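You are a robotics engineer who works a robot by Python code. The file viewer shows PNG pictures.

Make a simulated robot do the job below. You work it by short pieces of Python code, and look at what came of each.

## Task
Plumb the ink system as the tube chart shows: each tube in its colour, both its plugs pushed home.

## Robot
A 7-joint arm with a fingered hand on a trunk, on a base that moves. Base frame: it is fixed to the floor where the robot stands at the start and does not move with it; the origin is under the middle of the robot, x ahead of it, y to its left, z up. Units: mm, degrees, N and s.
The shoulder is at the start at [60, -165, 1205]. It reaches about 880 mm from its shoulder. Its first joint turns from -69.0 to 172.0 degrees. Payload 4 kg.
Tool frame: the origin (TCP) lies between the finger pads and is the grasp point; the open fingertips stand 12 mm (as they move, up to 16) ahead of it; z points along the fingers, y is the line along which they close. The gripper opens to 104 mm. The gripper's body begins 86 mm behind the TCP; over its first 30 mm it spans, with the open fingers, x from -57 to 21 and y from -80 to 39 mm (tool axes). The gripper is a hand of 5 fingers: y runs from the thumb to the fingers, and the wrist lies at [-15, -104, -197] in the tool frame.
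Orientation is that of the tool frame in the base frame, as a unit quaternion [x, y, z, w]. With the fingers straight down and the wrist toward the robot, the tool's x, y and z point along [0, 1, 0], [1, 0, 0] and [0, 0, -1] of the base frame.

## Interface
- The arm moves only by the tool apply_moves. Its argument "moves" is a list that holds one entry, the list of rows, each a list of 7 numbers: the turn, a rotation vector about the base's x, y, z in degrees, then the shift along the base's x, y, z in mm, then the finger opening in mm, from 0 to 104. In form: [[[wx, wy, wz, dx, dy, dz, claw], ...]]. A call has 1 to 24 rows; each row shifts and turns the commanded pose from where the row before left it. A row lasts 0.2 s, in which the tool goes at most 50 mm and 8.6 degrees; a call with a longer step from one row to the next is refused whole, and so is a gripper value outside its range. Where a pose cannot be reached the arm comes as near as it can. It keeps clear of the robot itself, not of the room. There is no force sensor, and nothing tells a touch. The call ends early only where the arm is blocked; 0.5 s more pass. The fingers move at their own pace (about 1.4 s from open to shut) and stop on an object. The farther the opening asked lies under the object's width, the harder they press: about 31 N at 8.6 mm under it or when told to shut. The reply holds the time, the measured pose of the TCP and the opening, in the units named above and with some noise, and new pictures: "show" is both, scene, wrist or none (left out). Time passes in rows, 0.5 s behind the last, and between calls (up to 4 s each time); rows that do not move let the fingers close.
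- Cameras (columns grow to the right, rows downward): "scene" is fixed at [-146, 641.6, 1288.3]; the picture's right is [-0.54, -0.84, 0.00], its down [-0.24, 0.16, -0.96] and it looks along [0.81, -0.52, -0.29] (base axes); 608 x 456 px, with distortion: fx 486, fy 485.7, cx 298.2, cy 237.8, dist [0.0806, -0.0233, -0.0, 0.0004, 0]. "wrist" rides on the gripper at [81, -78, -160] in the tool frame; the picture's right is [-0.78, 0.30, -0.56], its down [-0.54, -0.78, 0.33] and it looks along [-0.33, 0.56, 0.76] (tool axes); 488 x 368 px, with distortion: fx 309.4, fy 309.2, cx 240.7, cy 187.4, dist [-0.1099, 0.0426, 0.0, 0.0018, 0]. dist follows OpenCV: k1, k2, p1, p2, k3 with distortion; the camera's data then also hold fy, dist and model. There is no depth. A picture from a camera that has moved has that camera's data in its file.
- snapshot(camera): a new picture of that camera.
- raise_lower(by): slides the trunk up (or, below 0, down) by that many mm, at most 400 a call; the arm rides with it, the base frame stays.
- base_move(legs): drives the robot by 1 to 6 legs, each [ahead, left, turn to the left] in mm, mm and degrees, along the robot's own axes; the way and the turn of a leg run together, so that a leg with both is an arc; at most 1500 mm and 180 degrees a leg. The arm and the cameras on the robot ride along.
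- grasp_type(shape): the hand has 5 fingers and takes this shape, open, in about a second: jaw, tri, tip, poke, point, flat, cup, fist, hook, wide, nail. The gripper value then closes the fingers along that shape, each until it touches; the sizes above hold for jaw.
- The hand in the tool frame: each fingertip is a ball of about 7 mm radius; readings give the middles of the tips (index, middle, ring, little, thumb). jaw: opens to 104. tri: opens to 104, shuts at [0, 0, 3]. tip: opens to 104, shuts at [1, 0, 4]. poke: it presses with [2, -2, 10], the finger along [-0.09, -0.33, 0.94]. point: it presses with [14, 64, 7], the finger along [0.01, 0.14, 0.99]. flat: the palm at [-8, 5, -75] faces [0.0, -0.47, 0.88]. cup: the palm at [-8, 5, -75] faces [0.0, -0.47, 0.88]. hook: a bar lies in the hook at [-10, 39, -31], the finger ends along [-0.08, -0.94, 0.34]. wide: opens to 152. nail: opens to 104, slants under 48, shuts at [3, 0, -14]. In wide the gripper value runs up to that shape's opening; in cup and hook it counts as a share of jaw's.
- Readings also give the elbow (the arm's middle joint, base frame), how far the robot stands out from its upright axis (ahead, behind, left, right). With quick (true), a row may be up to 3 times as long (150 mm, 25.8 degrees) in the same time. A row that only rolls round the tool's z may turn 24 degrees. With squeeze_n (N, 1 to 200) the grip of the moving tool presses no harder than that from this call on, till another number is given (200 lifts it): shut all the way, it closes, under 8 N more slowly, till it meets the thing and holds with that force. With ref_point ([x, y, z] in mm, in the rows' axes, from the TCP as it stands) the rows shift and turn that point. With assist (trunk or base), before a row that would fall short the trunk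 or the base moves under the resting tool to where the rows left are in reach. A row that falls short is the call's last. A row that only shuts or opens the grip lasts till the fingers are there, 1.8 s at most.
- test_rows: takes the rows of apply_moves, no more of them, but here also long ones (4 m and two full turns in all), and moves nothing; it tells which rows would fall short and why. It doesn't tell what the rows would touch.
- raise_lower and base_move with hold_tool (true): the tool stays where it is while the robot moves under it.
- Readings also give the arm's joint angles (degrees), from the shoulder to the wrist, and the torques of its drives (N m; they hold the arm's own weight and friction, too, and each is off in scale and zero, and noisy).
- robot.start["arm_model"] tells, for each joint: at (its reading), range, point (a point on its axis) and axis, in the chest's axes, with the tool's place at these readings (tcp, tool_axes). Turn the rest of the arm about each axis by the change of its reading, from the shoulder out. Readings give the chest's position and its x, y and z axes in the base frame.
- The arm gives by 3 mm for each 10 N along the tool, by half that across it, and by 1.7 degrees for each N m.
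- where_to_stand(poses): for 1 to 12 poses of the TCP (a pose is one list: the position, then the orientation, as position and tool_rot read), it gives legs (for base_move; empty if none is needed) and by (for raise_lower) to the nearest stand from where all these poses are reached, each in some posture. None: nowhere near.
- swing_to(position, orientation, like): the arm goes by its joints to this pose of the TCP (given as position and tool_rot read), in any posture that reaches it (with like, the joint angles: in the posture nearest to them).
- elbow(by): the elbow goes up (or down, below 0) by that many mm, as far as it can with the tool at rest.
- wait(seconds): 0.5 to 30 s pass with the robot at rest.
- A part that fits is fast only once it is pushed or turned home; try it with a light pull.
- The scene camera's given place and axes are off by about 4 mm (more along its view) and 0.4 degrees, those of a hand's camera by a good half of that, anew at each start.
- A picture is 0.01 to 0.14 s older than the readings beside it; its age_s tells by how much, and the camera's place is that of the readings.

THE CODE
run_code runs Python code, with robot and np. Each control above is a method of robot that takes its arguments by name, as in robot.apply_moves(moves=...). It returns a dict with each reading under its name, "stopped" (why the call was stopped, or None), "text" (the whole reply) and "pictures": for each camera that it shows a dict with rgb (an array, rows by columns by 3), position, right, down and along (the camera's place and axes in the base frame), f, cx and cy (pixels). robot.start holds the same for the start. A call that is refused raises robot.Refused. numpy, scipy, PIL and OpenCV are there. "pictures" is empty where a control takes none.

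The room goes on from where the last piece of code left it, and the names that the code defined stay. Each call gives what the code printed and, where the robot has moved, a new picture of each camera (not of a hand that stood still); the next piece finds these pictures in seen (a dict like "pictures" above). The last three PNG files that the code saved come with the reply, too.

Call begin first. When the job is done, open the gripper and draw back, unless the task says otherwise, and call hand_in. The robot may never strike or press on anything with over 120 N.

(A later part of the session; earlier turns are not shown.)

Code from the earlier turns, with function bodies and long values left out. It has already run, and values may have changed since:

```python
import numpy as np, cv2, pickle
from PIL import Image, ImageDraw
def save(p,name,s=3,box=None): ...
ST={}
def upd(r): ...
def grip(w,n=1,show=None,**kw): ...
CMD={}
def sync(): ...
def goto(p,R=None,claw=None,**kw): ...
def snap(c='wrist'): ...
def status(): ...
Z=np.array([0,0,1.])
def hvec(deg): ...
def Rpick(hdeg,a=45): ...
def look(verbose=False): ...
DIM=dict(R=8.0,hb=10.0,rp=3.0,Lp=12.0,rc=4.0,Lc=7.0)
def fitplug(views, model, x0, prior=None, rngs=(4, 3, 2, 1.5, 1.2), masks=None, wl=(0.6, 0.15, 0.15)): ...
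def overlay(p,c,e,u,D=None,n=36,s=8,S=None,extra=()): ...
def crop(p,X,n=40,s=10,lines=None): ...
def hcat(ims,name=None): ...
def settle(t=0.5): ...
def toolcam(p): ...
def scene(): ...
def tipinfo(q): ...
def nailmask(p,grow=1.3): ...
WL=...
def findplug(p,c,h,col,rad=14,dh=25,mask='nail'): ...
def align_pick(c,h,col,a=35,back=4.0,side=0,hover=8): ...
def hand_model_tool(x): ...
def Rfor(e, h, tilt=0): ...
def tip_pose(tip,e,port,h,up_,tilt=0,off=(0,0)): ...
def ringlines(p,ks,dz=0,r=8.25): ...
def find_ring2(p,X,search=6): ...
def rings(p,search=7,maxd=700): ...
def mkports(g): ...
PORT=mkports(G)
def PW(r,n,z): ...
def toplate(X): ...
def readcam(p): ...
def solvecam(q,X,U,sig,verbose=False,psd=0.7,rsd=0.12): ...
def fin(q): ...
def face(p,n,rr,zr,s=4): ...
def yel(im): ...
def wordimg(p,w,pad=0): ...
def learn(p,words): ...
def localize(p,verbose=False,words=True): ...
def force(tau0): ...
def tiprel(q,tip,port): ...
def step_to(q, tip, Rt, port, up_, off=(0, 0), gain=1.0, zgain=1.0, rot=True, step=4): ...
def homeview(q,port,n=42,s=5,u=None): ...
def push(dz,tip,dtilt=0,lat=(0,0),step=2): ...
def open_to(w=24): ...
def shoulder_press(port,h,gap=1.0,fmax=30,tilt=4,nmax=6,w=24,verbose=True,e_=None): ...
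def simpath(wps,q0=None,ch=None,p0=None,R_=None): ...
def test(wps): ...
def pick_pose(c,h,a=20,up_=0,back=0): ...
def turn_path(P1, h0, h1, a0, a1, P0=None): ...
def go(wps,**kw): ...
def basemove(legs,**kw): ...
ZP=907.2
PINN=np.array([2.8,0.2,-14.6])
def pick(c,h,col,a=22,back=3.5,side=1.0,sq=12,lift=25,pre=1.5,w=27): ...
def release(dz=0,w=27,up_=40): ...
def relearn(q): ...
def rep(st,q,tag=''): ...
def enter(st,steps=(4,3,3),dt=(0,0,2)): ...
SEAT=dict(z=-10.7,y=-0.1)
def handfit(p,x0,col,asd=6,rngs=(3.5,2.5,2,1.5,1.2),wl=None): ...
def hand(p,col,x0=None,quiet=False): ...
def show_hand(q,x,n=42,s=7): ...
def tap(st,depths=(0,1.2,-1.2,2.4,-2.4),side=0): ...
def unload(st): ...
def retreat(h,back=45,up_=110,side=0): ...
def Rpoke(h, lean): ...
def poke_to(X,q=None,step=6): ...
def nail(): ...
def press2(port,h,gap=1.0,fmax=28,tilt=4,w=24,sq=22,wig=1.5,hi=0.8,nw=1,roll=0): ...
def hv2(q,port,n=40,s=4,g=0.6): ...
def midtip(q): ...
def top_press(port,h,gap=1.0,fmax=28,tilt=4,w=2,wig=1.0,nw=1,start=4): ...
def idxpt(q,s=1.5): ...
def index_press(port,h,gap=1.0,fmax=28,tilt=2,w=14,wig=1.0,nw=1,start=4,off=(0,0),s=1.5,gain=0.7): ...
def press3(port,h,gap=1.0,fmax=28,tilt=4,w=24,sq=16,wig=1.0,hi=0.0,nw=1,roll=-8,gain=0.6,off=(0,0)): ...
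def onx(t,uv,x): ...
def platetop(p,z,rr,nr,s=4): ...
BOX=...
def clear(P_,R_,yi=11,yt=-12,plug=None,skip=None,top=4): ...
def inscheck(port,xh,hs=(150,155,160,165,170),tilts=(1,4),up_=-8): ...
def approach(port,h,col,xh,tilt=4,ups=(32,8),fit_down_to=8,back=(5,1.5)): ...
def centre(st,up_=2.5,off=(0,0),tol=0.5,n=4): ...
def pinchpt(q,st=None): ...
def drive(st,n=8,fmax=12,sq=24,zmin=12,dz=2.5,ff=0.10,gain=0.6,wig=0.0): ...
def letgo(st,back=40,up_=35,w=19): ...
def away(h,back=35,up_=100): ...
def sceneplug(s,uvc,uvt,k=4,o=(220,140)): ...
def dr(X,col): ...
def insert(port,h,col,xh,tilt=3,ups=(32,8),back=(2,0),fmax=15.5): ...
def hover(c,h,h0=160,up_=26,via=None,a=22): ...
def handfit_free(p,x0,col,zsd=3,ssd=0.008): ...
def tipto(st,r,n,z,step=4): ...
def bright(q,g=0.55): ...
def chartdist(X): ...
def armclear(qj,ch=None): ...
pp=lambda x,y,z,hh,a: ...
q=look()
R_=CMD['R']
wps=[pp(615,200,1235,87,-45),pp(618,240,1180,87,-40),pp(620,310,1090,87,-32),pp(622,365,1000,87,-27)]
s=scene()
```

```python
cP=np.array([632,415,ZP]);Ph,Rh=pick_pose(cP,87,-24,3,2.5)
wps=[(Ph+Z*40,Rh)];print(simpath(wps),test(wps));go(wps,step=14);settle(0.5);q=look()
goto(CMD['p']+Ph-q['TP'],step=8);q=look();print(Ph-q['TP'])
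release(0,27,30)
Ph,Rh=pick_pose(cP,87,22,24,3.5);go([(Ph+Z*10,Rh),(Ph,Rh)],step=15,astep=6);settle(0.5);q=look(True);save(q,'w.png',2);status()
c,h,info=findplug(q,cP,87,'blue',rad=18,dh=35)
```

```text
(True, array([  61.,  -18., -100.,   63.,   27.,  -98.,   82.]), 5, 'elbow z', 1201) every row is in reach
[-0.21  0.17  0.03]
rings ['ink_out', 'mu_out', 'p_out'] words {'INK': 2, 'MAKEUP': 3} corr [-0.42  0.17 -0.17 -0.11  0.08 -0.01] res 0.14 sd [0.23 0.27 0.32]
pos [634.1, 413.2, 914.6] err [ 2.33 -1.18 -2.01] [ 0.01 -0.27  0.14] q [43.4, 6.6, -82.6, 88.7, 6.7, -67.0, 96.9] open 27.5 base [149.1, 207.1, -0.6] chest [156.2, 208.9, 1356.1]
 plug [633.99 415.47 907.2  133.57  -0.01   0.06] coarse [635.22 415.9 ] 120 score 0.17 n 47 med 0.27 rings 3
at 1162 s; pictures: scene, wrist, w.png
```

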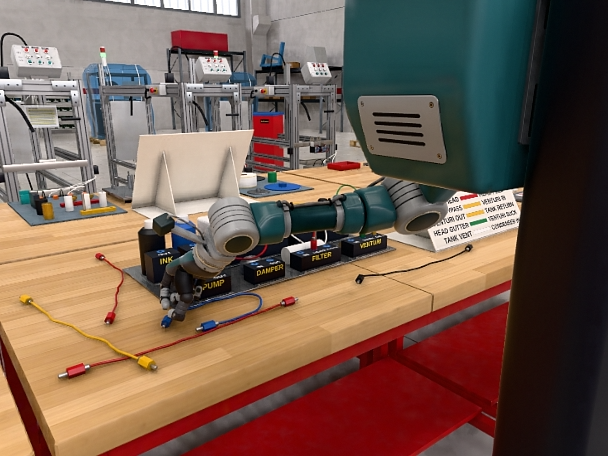

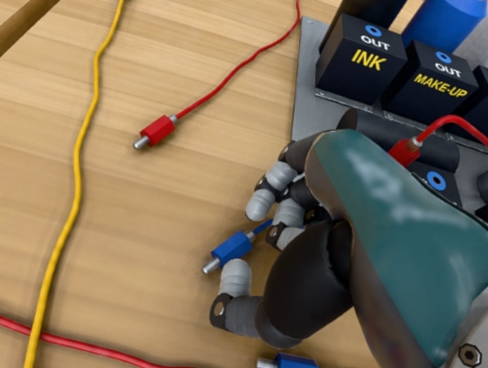

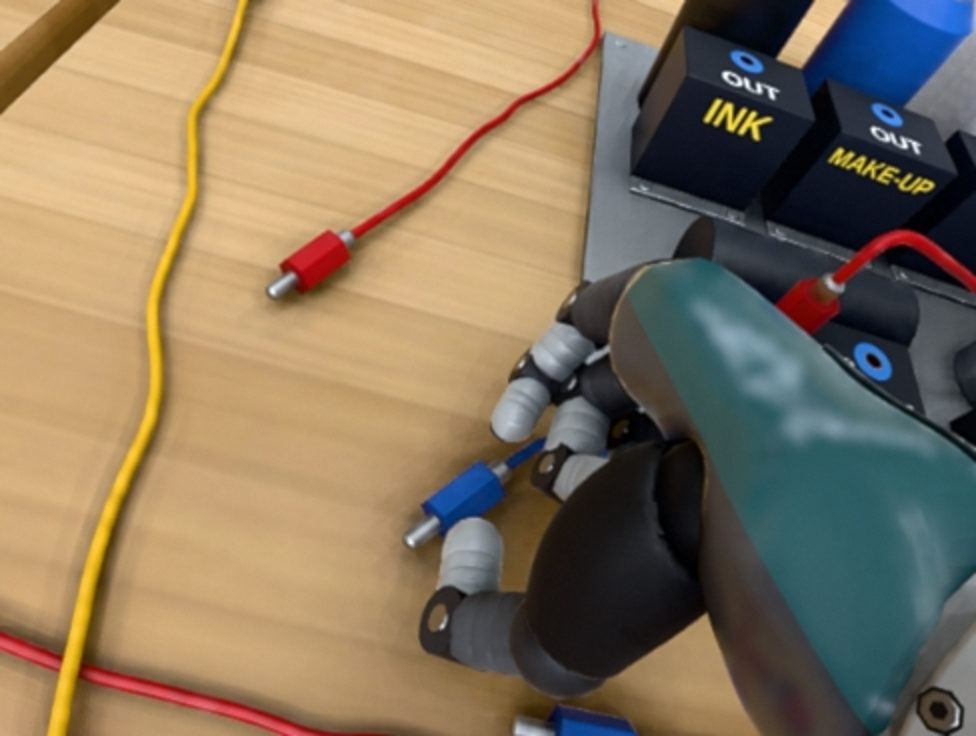

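```python
import inspect
print(status())
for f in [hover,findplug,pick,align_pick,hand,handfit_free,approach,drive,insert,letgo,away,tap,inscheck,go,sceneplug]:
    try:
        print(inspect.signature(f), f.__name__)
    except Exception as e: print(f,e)
import glob; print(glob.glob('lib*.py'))
```

```text
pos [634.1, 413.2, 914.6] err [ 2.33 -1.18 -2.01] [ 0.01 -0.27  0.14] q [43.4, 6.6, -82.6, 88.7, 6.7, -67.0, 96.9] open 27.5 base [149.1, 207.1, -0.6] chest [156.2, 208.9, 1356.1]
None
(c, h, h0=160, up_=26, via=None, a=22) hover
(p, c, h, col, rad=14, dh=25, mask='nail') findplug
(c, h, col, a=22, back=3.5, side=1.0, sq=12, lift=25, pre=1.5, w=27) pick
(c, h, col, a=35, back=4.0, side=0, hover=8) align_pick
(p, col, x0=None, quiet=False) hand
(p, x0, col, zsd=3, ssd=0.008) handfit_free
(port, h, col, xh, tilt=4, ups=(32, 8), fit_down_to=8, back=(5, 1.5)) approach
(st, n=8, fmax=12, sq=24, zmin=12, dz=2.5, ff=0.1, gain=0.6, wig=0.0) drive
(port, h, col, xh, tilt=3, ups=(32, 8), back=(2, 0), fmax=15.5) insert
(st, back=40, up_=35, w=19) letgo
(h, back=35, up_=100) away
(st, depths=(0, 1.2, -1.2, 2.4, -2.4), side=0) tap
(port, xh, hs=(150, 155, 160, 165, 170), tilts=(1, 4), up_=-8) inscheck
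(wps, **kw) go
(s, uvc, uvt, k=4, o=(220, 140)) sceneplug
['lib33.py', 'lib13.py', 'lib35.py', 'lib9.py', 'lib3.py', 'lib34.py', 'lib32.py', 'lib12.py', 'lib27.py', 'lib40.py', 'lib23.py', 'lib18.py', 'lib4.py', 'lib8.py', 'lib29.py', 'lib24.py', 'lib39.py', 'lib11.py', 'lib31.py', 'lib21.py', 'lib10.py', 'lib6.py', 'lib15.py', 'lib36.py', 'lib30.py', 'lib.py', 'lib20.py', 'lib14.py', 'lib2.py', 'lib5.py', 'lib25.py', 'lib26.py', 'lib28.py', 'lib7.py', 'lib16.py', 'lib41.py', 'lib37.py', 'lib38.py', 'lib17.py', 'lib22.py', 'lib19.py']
at 1162 s; pictures: none, as the robot has not moved
```

```python
import re
src={}
for fn in sorted(glob.glob('lib*.py'),key=lambda s:int(re.sub(r'\D','',s) or 0)):
    t=open(fn).read()
    for m in re.finditer(r'^def (\w+)\(.*?(?=^\S|\Z)',t,flags=re.S|re.M):
        pass
    parts=re.split(r'(?m)^(?=\S)',t)
    for p_ in parts:
        m=re.match(r'def (\w+)\(',p_)
        if m: src[m.group(1)]=p_
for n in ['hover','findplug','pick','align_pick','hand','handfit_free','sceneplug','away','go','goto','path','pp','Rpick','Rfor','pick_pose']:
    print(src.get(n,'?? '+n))
```

```text
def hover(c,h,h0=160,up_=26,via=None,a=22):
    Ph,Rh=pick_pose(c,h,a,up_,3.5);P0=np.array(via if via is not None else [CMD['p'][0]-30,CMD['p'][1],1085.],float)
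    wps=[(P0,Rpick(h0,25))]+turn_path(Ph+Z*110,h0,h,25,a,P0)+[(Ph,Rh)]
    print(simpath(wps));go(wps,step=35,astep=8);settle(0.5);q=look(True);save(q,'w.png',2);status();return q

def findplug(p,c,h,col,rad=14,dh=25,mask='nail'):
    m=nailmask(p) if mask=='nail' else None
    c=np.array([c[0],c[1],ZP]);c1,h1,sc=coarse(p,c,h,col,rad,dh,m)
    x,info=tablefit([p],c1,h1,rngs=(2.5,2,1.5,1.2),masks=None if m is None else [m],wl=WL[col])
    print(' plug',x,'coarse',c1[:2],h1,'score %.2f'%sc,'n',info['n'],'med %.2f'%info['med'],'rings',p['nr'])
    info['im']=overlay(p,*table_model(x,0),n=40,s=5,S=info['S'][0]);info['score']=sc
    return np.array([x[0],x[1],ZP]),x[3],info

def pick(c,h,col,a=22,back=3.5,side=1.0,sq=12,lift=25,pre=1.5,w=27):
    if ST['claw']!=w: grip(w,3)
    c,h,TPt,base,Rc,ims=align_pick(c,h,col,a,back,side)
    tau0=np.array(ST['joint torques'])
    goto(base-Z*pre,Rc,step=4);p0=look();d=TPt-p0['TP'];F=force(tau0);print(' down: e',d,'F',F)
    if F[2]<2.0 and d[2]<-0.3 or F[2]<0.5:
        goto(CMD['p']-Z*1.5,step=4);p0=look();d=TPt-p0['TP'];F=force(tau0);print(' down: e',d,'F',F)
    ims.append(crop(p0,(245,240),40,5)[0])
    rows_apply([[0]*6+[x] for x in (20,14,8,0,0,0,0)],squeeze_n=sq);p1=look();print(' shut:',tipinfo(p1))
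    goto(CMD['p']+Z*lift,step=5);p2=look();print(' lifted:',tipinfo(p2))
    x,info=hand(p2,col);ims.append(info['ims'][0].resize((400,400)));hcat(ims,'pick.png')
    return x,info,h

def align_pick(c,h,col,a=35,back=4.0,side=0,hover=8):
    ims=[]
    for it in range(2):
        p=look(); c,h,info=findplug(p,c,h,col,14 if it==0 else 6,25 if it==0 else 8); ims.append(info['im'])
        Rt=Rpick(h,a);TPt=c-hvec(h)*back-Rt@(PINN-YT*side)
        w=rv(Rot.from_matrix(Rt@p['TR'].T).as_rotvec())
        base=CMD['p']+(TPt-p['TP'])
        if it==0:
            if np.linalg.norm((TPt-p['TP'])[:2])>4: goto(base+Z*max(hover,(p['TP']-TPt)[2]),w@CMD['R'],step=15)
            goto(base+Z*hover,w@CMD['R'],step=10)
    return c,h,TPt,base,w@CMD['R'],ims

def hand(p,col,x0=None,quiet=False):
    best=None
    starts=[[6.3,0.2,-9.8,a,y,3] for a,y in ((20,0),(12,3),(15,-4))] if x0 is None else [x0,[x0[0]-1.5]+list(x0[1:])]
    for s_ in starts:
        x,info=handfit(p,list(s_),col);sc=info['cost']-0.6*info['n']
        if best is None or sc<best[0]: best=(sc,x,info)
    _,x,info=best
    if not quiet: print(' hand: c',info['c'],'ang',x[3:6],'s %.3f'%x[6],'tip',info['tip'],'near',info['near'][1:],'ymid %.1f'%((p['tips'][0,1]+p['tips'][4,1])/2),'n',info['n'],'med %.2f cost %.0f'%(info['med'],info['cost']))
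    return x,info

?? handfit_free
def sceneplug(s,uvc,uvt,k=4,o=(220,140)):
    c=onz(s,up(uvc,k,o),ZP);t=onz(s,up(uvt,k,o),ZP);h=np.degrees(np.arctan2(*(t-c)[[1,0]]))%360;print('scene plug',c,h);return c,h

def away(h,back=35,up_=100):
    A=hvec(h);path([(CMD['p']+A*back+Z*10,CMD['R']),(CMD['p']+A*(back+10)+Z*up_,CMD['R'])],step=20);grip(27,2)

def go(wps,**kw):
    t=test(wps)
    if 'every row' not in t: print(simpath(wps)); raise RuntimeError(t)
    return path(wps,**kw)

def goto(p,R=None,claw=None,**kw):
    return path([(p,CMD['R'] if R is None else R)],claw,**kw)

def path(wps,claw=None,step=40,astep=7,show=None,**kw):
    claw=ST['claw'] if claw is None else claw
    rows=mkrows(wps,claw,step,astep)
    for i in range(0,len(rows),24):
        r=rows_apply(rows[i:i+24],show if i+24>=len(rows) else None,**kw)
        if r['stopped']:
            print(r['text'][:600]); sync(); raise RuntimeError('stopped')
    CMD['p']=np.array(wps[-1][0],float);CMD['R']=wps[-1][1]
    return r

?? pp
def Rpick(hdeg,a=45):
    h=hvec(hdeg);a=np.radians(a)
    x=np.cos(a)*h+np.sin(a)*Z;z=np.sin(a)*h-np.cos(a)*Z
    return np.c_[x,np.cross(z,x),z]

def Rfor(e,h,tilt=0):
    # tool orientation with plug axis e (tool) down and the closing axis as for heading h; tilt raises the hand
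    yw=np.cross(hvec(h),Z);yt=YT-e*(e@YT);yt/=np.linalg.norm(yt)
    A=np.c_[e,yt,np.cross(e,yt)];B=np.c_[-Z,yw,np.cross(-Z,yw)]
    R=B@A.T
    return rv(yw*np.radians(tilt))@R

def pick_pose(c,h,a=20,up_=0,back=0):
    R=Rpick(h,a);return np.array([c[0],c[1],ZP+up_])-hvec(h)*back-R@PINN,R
at 1162 s; pictures: none, as the robot has not moved
```

```python
goto(CMD['p']+Z*15,step=8)
upd(robot.elbow(by=80));sync();settle(0.5);status()
q=look(True);save(q,'w.png',2)
c,h,info=findplug(q,[634,415],147,'blue',rad=18,dh=30);info['im'].save('f.png')
s=snap('scene');Image.fromarray(s['rgb']).crop((220,140,520,365)).resize((1200,900),Image.LANCZOS).save('s.png')
```

```text
pos [634.4, 413.8, 930.6] err [ 0.2 -0.2  0.2] [0. 0. 0.] q [62.2, 6.1, -102.7, 90.8, 17.7, -64.9, 116.2] open 27.5 base [149.1, 207.1, -0.6] chest [155.8, 206.4, 1357.9]
rings ['ink_out', 'mu_out'] words {'INK': 2, 'MAKEUP': 3} corr [-0.44 -0.05 -0.18 -0.1   0.01 -0.02] res 0.11 sd [0.45 0.3  0.41]
 plug [632.67 414.7  907.12 146.56   0.01  19.86] coarse [632.87 413.96] 145 score 0.49 n 108 med 0.09 rings 2
at 1164 s; pictures: scene, wrist, w.png, f.png, s.png
```

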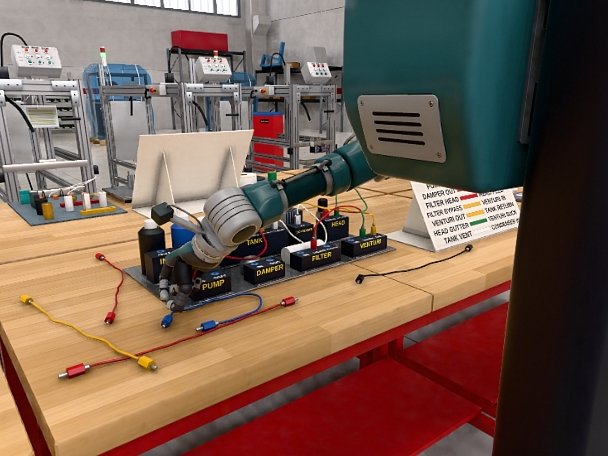

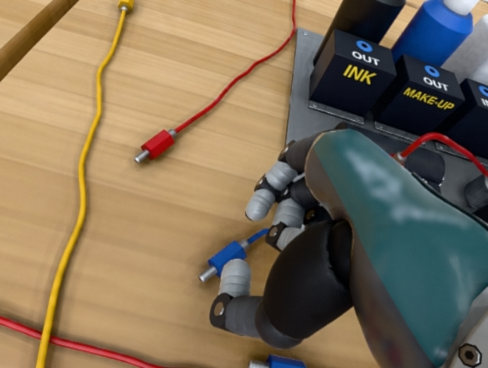

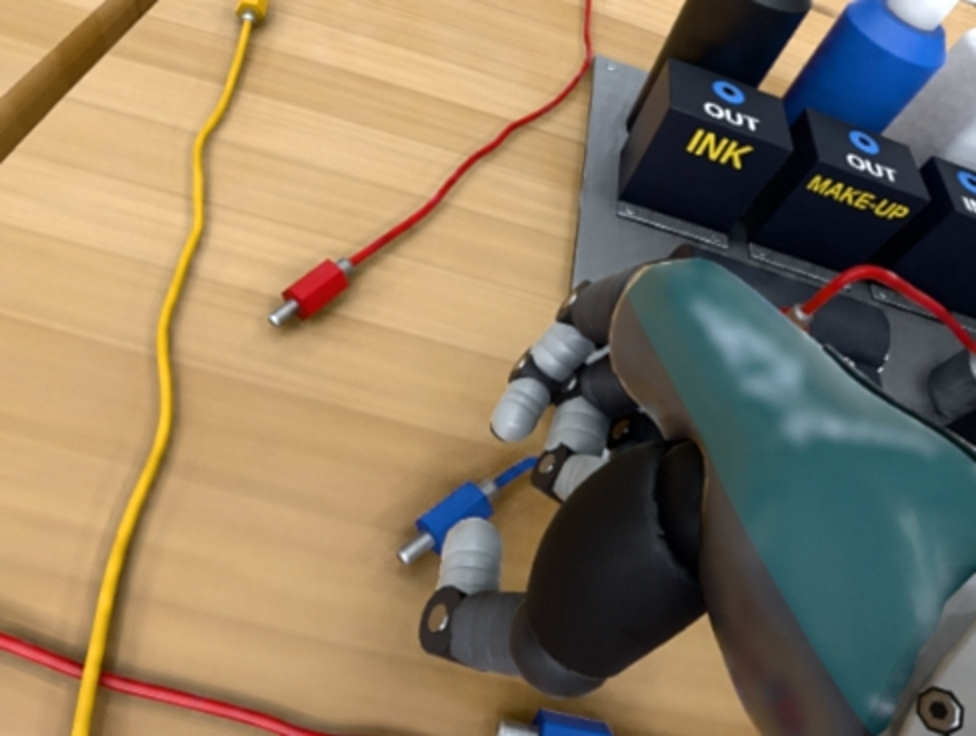

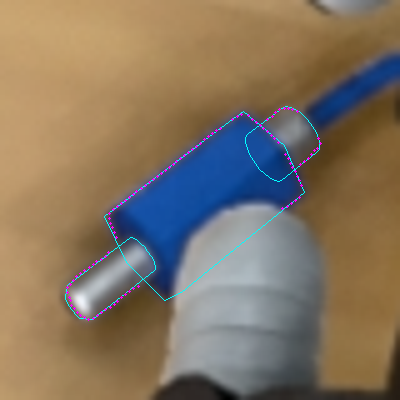

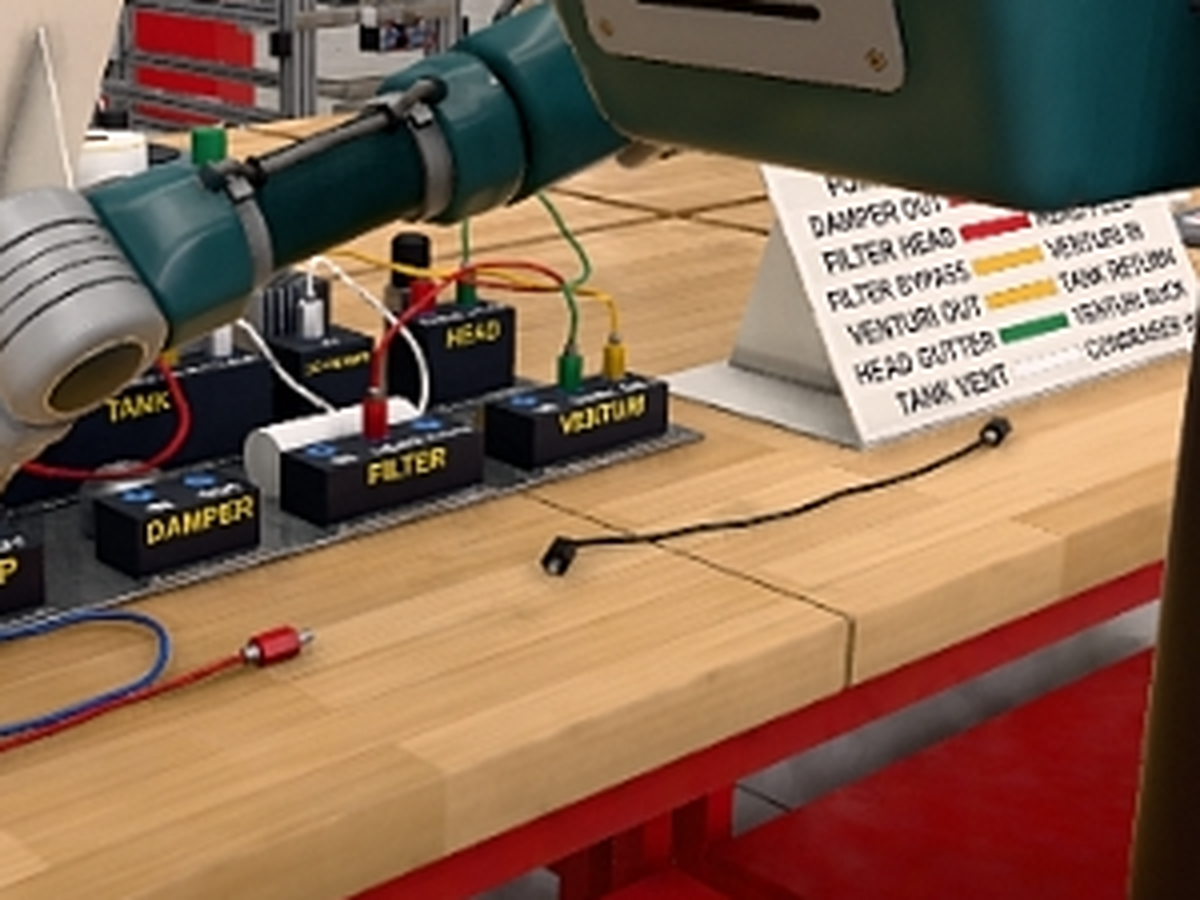

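```python
Ph,Rh=pick_pose(c,h,22,30,3.5)
wps=[(CMD['p']+Z*10,CMD['R']),(Ph+Z*15,Rh),(Ph,Rh)]
print(simpath(wps));go(wps,step=20,astep=7);settle(0.5);status()
q=look(True);c,h,info=findplug(q,c,h,'blue',rad=10,dh=12)
xh,ih,h=pick(c,h,'blue',a=22)
```

```text
(True, array([  90.,   -7., -144.,   71.,   30.,   11.,  105.]), 3, 'elbow z', 1199)
pos [634.0, 412.8, 922.6] err [ 0.91 -1.39 -0.01] [-0.19  0.23 -0.17] q [73.1, 6.9, -111.4, 72.2, 101.2, -23.3, 4.8] open 27.5 base [149.1, 207.1, -0.6] chest [156.2, 207.3, 1355.8]
 plug [633.6  416.07 907.21 147.79  -0.02   4.93] coarse [633.51 415.23] 146.56470313413146 score 0.68 n 117 med 0.16 rings 0
 plug [633.57 416.06 907.21 148.01  -0.01   4.92] coarse [633.42 415.4 ] 146.78948268064812 score 0.72 n 119 med 0.19 rings 0
 plug [633.75 416.6  907.26 147.24   0.    12.81] coarse [634.48 417.18] 148.0066357853443 score 0.70 n 149 med 0.12 rings 0
 down: e [ 0.41  0.74 -0.99] F [0.05 0.68 2.37]
 shut: open 12.4 idx [  2.6  11.7 -14.8] thb [  4.1 -12.3 -16.1] dist 24.1
 lifted: open 11.2 idx [  3.2  12.2 -13.7] thb [  3.2 -13.6 -15.7] dist 25.9
 hand: c [  4.72   1.67 -10.16] ang [ 24.99   0.09 -12.15] s 1.029 tip [25.84  1.7  -0.32] near [  1.66 -10.82] ymid -0.7 n 125 med 0.11 cost 26
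at 1173 s; pictures: scene, wrist, pick.png
```

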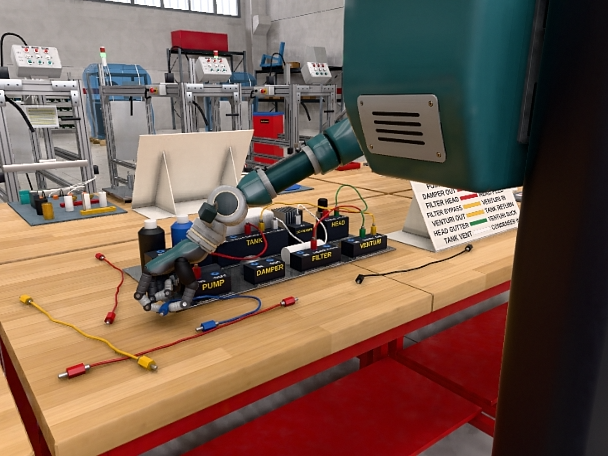

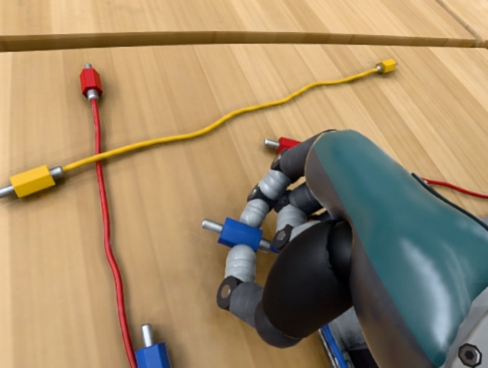

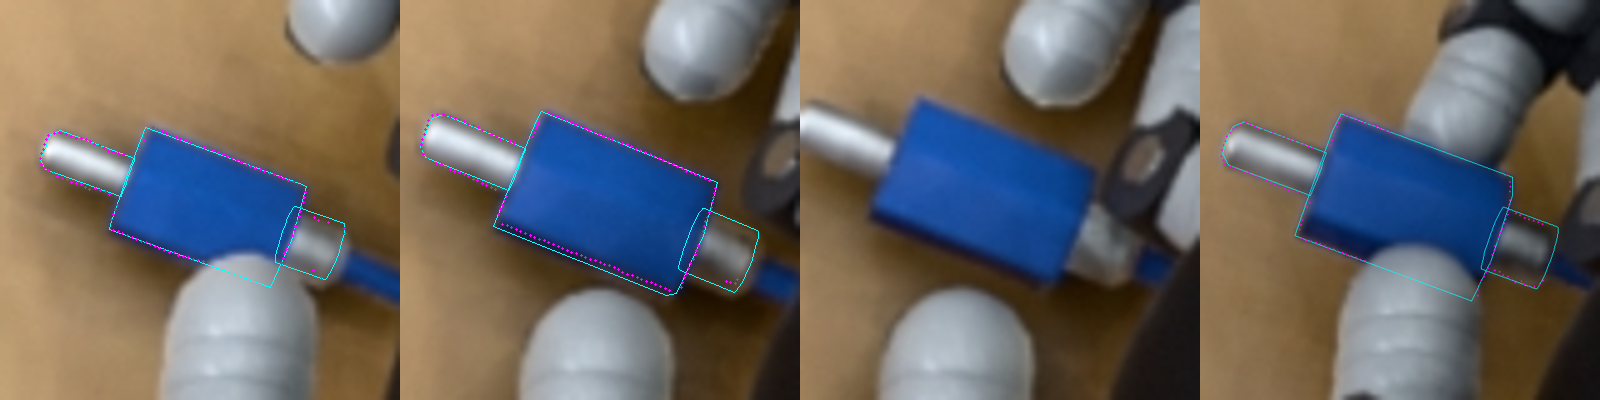

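```python
q=look();print(tipinfo(q))
r=handfit_free(q,xh,'blue');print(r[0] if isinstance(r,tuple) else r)
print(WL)
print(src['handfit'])
```

```text
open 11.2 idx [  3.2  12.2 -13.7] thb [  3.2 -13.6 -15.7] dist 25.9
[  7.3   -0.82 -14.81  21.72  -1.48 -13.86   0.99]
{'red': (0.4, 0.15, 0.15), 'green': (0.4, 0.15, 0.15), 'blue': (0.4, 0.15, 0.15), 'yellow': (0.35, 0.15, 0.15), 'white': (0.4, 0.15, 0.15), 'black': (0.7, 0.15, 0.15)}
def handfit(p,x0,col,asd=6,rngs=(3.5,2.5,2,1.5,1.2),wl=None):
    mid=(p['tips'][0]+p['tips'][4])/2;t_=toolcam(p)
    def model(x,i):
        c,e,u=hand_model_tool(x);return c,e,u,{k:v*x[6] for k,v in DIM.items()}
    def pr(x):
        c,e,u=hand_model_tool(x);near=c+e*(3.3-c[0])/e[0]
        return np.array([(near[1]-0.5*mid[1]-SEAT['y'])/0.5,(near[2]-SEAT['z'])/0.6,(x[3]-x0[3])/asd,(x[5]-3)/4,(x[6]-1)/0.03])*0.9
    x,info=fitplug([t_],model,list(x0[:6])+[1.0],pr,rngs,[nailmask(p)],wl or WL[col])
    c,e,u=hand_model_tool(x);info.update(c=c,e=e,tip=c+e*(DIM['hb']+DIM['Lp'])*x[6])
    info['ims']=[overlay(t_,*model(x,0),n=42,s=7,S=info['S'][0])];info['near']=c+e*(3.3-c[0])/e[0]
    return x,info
at 1173 s; pictures: none, as the robot has not moved
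```

```python
im0=crop(q,(245,240),40,5)[0]
release(dz=23,w=27,up_=12);settle(0.5)
q=look();c,h,info=findplug(q,c,h,'blue',rad=14,dh=20)
hcat([im0,info['im']],'f.png');save(q,'w.png',2)
```

```text
plug [633.28 416.71 907.21 149.25  -0.04 -15.  ] coarse [633.93 417.33] 151.24163785035935 score 0.70 n 149 med 0.11 rings 0
at 1178 s; pictures: scene, wrist, f.png, w.png
```

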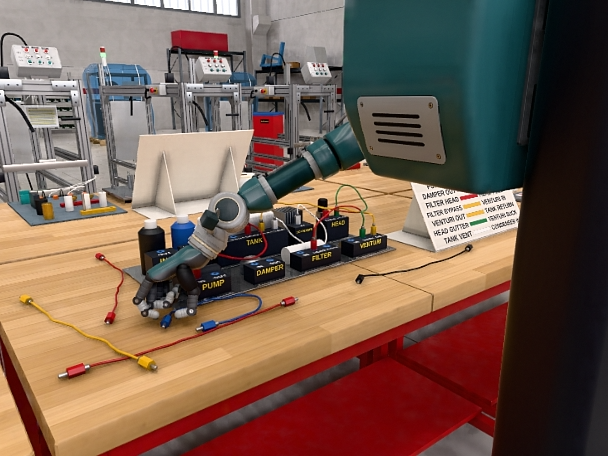

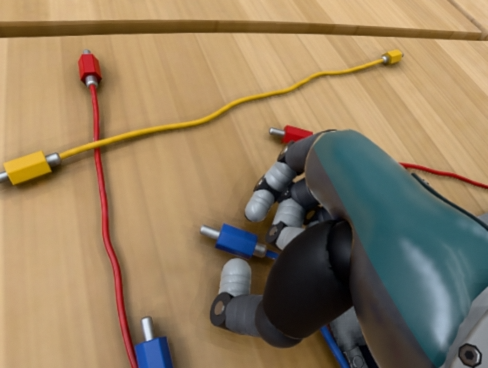

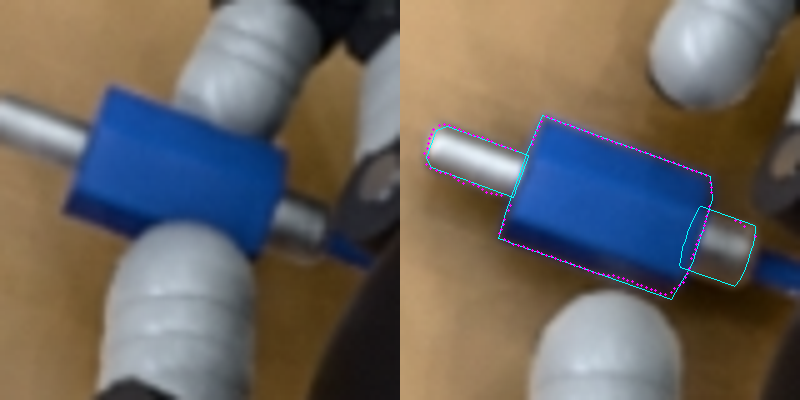

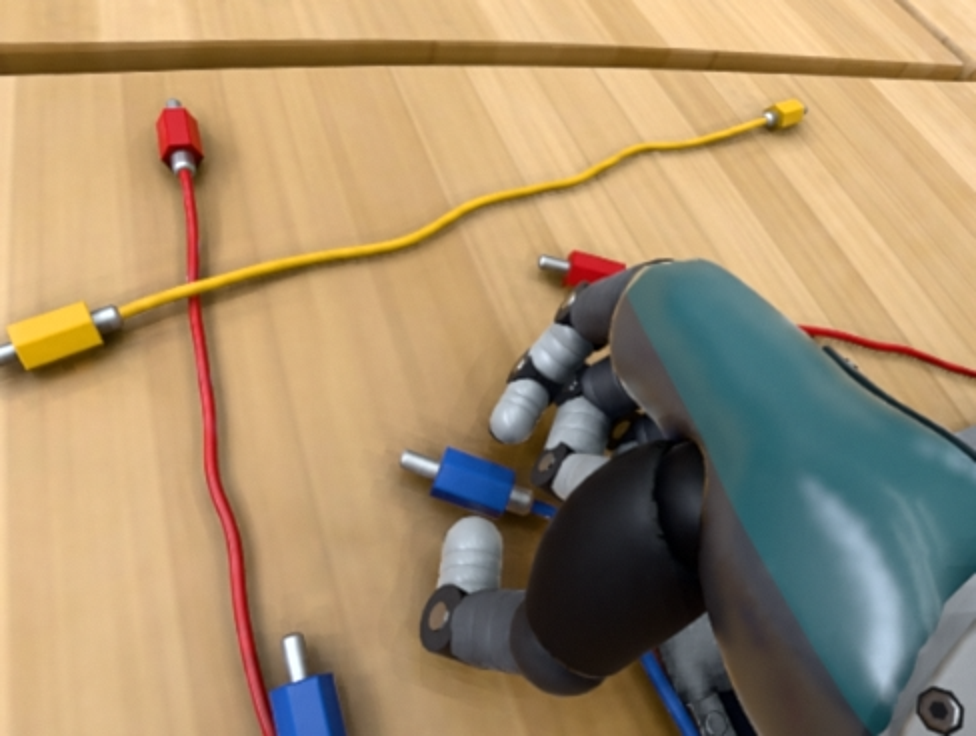

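```python
xh,ih,h=pick(c,h,'blue',a=22,pre=0.5)
q=look();r=handfit_free(q,xh,'blue');xf=r[0] if isinstance(r,tuple) else r
c_,e_,u_=hand_model_tool(xf);print(xf,'near',c_+e_*(3.3-c_[0])/e_[0]);print(SEAT,PINN,DIM)
```

```text
plug [633.3  416.7  907.2  149.31  -0.06 -15.2 ] coarse [634.07 417.24] 152.24611670971825 score 0.67 n 147 med 0.11 rings 0
 plug [633.57 416.29 907.21 148.67  -1.64 -12.83] coarse [633.9  416.61] 149.31151907640358 score 0.66 n 134 med 0.09 rings 0
 down: e [ 0.73  0.05 -2.29] F [-0.42 -0.87  1.37]
 down: e [ 0.23 -0.05 -1.99] F [-0.58 -0.99  3.55]
 shut: open 11.7 idx [  3.6  12.4 -15.3] thb [  2.1 -11.7 -16.2] dist 24.2
 lifted: open 10.7 idx [  3.3  12.6 -15.2] thb [  2.4 -12.7 -15.2] dist 25.3
 hand: c [ 5.83  1.42 -9.8 ] ang [ 22.53  -0.62 -15.43] s 1.012 tip [27.    1.17 -1.02] near [  1.45 -10.85] ymid -0.0 n 136 med 0.10 cost 22
[  7.73  -0.59 -13.63  23.4   -0.15 -15.13   0.99] near [  3.3   -0.58 -15.55]
{'z': -10.7, 'y': -0.1} [  2.8   0.2 -14.6] {'R': 7.9559999999999995, 'hb': 11.118, 'rp': 2.703, 'Lp': 11.526000000000002, 'rc': 3.927, 'Lc': 6.9}
at 1184 s; pictures: scene, wrist, pick.png
```

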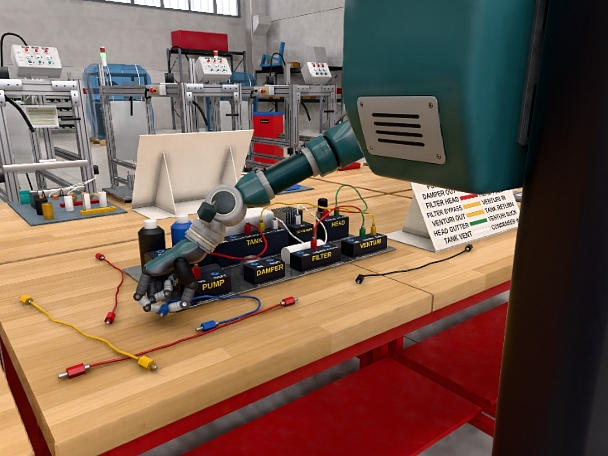

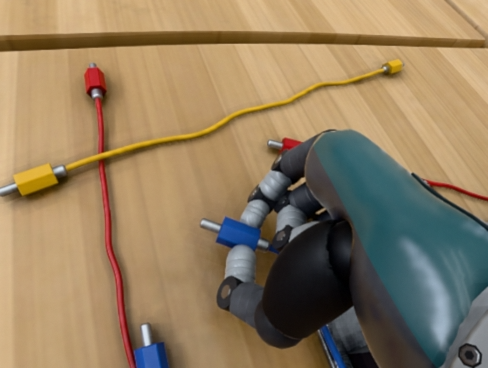

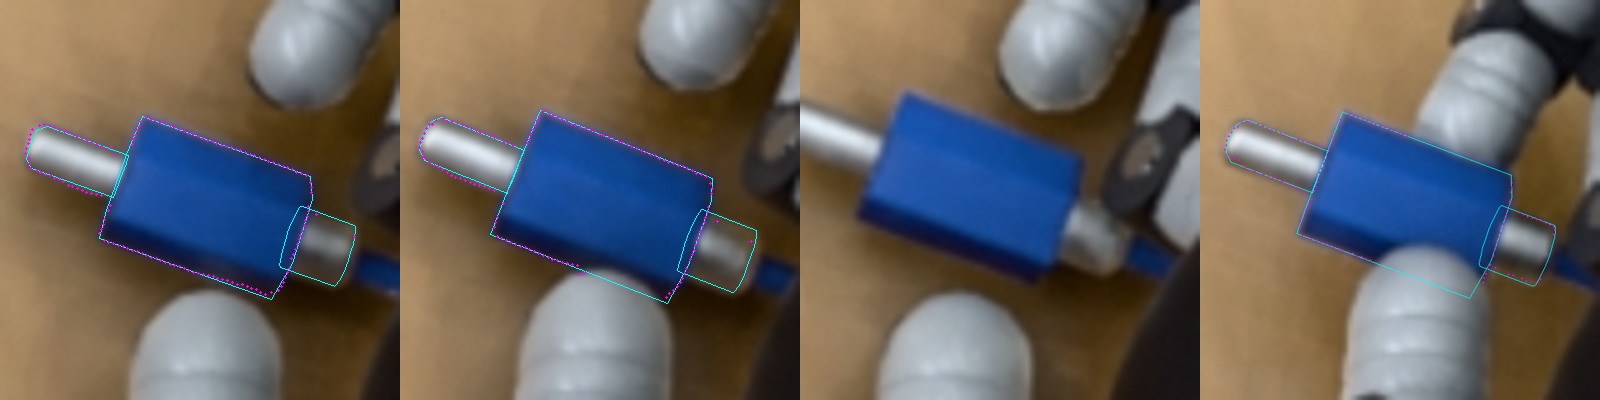

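```python
code='''
SEAT.update(zsd=0.6,ssd=0.03,s0=1.0,rsd=4,r0=3)
def seatmode(free):
    SEAT.update(dict(z=-13,zsd=4,ssd=0.008,s0=0.99,rsd=20,r0=-10) if free else dict(z=-10.7,zsd=0.6,ssd=0.03,s0=1.0,rsd=4,r0=3))
def handfit(p,x0,col,asd=6,rngs=(3.5,2.5,2,1.5,1.2),wl=None):
    mid=(p['tips'][0]+p['tips'][4])/2;t_=toolcam(p)
    def model(x,i):
        c,e,u=hand_model_tool(x);return c,e,u,{k:v*x[6] for k,v in DIM.items()}
    def pr(x):
        c,e,u=hand_model_tool(x);near=c+e*(3.3-c[0])/e[0]
        return np.array([(near[1]-0.5*mid[1]-SEAT['y'])/0.5,(near[2]-SEAT['z'])/SEAT['zsd'],(x[3]-x0[3])/asd,(x[5]-SEAT['r0'])/SEAT['rsd'],(x[6]-SEAT['s0'])/SEAT['ssd']])*0.9
    x,info=fitplug([t_],model,list(x0[:6])+[SEAT['s0']],pr,rngs,[nailmask(p)],wl or WL[col])
    c,e,u=hand_model_tool(x);info.update(c=c,e=e,tip=c+e*(DIM['hb']+DIM['Lp'])*x[6])
    info['ims']=[overlay(t_,*model(x,0),n=42,s=7,S=info['S'][0])];info['near']=c+e*(3.3-c[0])/e[0]
    return x,info
'''
open('lib42.py','w').write(code);exec(code)
seatmode(True)
grip(0,3,squeeze_n=18)
goto(CMD['p']+Z*40,step=12);q=look();print(tipinfo(q))
xh,ih=hand(q,'blue',xf);ih['ims'][0].save('f.png')
inscheck('mu_out',xh,hs=(145,150,155,160,165,170),tilts=(2,5))
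print(BOX)
```

```text
open 10.2 idx [  3.8  10.9 -13.4] thb [  3.  -11.6 -16.2] dist 22.7
 hand: c [  8.39  -0.56 -14.13] ang [ 19.95  -2.63 -12.61] s 0.992 tip [29.49 -1.59 -6.47] near [ -0.31 -15.98] ymid -0.3 n 129 med 0.11 cost 30
145 2 cam [ 15. -33. 963.] [(-3.5, 'iDIP', 'mub'), (-3.0, 'mPIP', 'mub'), (-1.7, 'itip', 'mub'), (1.6, 'iPIP', 'inkb')]
145 5 cam [ 15. -33. 972.] [(-4.9, 'mPIP', 'mub'), (-4.8, 'iDIP', 'mub'), (-2.8, 'itip', 'mub'), (1.7, 'iPIP', 'inkb')]
150 2 cam [ 30. -37. 963.] [(-1.7, 'iDIP', 'mub'), (-1.0, 'itip', 'mub'), (-0.9, 'mPIP', 'mub'), (4.1, 'iPIP', 'inkb')]
150 5 cam [ 30. -36. 972.] [(-3.0, 'iDIP', 'mub'), (-2.9, 'mPIP', 'mub'), (-2.2, 'itip', 'mub'), (3.5, 'iPIP', 'inkb')]
155 2 cam [ 45. -39. 963.] [(-0.3, 'itip', 'mub'), (0.2, 'iDIP', 'mub'), (1.3, 'mPIP', 'mub'), (6.7, 'ptop', 'mub')]
155 5 cam [ 45. -38. 972.] [(-1.6, 'itip', 'mub'), (-1.1, 'iDIP', 'mub'), (-0.8, 'mPIP', 'mub'), (5.2, 'ptop', 'mub')]
160 2 cam [ 60. -39. 963.] [(0.4, 'itip', 'mub'), (2.2, 'iDIP', 'mub'), (3.5, 'mPIP', 'mub'), (6.6, 'ptop', 'mub')]
160 5 cam [ 60. -39. 972.] [(-0.9, 'itip', 'mub'), (0.8, 'iDIP', 'mub'), (1.3, 'mPIP', 'mub'), (5.1, 'ptop', 'mub')]
165 2 cam [ 75. -39. 963.] [(1.2, 'itip', 'mub'), (4.3, 'iDIP', 'mub'), (5.8, 'mPIP', 'mub'), (6.6, 'ptop', 'mub')]
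165 5 cam [ 76. -38. 972.] [(-0.1, 'itip', 'mub'), (2.8, 'iDIP', 'mub'), (3.4, 'mPIP', 'mub'), (5.0, 'ptop', 'mub')]
170 2 cam [ 91. -37. 963.] [(2.1, 'itip', 'mub'), (6.3, 'iDIP', 'mub'), (6.6, 'ptop', 'mub'), (8.0, 'mPIP', 'mub')]
170 5 cam [ 91. -36. 972.] [(0.7, 'itip', 'mub'), (4.8, 'iDIP', 'mub'), (4.9, 'ptop', 'mub'), (5.6, 'mPIP', 'mub')]
{'PUMP': (-22, 62, -30, 12, 941.4), 'DAMPER': (113, 197, -30, 12, 941.4), 'FILTER': (238, 362, -30, 12, 941.4), 'VENTURI': (398, 522, -30, 12, 941.4), 'fcyl': (240, 360, 12, 52, 950), 'pcyl': (-22, 62, 12, 50, 948), 'dcyl': (133, 177, 12, 56, 945), 'INK': (-37, 7, 107, 149, 965.3), 'MU': (38, 82, 107, 149, 965.3), 'TANKB': (103, 307, 107, 149, 965.3), 'CONDB': (336, 380, 107, 149, 965.3), 'HEADB': (433, 517, 107, 149, 965.3), 'tank': (115, 297, 149.3, 215, 1002), 'fins': (330, 386, 149.3, 210, 1000), 'noz': (460, 490, 149.3, 180, 1025), 'inkb': (-40, 10, 152, 205, 1020), 'mub': (35, 85, 152, 205, 1020), 'table': (-500, 1500, -260, 900, 900.3)}
at 1187 s; pictures: scene, wrist, f.png
```

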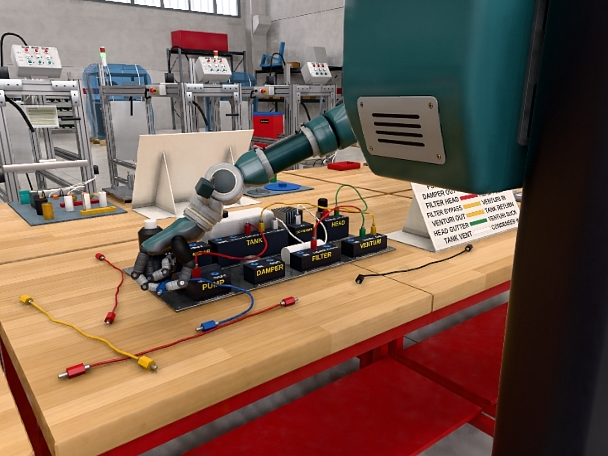

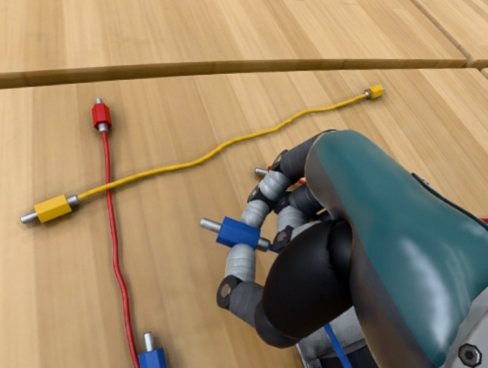

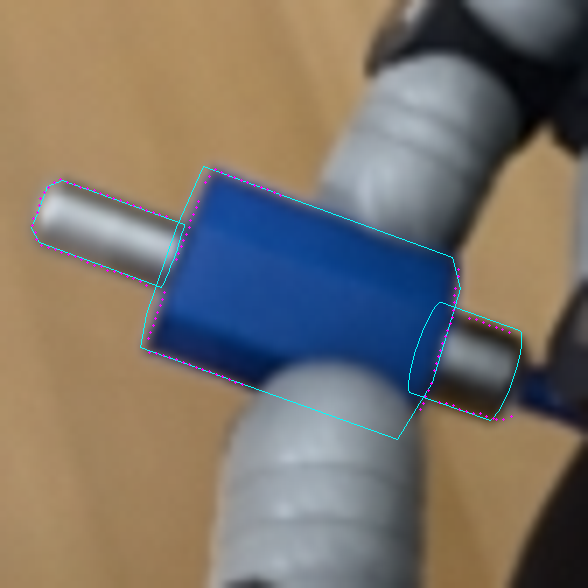

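```python
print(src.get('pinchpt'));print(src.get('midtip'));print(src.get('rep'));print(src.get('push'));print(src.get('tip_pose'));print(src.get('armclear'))
hI=165;port='mu_out'
Pa=PORT[port]+hvec(hI)*60;Pa[2]=1060
wps=[(np.r_[CMD['p'][:2]+[10,-10],1030],Rpick(155,25)),(np.array([700,360,1060.]),Rpick(hI,0)),(Pa,Rfor(ih['e'],hI,8))]
print(simpath(wps));print(test(wps))
P_,R_=tip_pose(ih['tip'],ih['e'],port,hI,-8,2)
print(simpath(wps+[(P_,R_)]))
```

```text
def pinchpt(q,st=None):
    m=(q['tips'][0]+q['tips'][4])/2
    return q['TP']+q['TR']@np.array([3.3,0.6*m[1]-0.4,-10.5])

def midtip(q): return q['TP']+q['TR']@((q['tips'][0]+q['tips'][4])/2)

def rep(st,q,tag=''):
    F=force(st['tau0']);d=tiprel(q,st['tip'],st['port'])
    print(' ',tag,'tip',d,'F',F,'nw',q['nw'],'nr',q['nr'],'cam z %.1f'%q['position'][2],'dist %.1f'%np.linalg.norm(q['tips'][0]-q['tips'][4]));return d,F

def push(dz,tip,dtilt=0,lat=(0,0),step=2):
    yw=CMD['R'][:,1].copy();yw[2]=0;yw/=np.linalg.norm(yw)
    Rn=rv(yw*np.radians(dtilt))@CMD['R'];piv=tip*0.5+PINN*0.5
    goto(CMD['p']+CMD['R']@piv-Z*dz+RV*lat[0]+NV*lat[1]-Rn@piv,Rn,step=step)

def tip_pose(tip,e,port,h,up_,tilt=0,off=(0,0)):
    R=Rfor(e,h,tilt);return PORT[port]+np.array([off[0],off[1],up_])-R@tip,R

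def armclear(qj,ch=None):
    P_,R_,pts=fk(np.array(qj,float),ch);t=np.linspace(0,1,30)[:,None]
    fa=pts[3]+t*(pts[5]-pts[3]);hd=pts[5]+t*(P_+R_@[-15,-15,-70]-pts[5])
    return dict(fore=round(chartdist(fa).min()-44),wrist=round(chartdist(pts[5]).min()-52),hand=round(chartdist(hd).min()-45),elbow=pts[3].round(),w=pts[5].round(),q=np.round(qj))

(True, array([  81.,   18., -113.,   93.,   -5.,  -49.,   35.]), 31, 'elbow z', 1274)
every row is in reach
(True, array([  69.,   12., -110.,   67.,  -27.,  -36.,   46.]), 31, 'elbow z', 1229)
at 1187 s; pictures: scene, wrist
```

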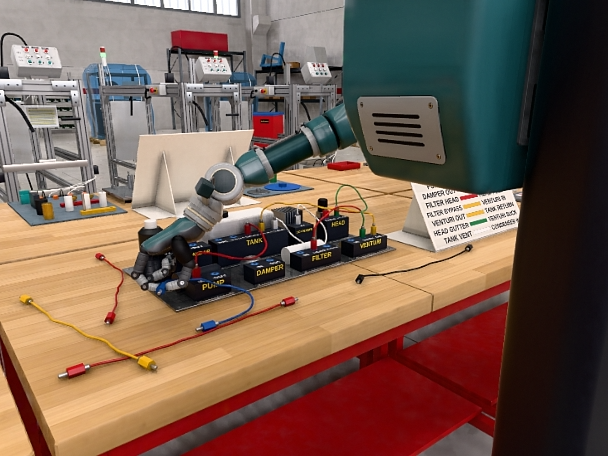

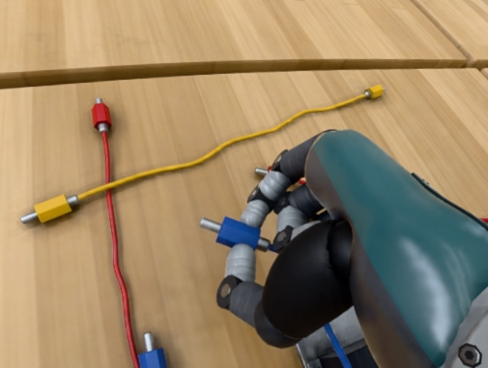

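```python
code='''
PZ={'z':-10.5}
def pinchpt(q,st=None):
    m=(q['tips'][0]+q['tips'][4])/2
    return q['TP']+q['TR']@np.array([3.3,0.6*m[1]-0.4,PZ['z']])
def scv(box=(100,150,400,375),k=4,name='s.png'):
    s=snap('scene');Image.fromarray(s['rgb']).crop(box).resize(((box[2]-box[0])*k,(box[3]-box[1])*k),Image.LANCZOS).save(name);return s
'''
open('lib43.py','w').write(code);exec(code)
go(wps,step=25,astep=6);settle(0.5);status()
q=look(True);print(tipinfo(q));xh,ih=hand(q,'blue',xh);ih['ims'][0].save('f.png');save(q,'w.png',2);s=scv()
```

```text
pos [803.2, 294.0, 1060.3] err [1.38 2.06 0.3 ] [ 0.26 -0.05 -0.1 ] q [80.9, 18.4, -111.0, 93.9, -3.9, -49.1, 33.4] open 10.3 base [149.1, 207.1, -0.6] chest [155.5, 205.7, 1348.2]
rings ['ink_out', 'mu_out'] words {'INK': 2, 'MAKEUP': 3} corr [-0.12 -0.65 -0.86 -0.01  0.03 -0.08] res 0.13 sd [0.3  0.19 0.15]
open 10.3 idx [  3.8  10.9 -13.4] thb [  2.8 -12.9 -15.6] dist 23.9
 hand: c [  8.49  -0.82 -14.02] ang [ 18.54  -2.33 -10.8 ] s 0.991 tip [29.76 -1.73 -6.89] near [ -0.6  -15.76] ymid -1.0 n 115 med 0.07 cost 16
at 1191 s; pictures: scene, wrist, f.png, w.png, s.png
```

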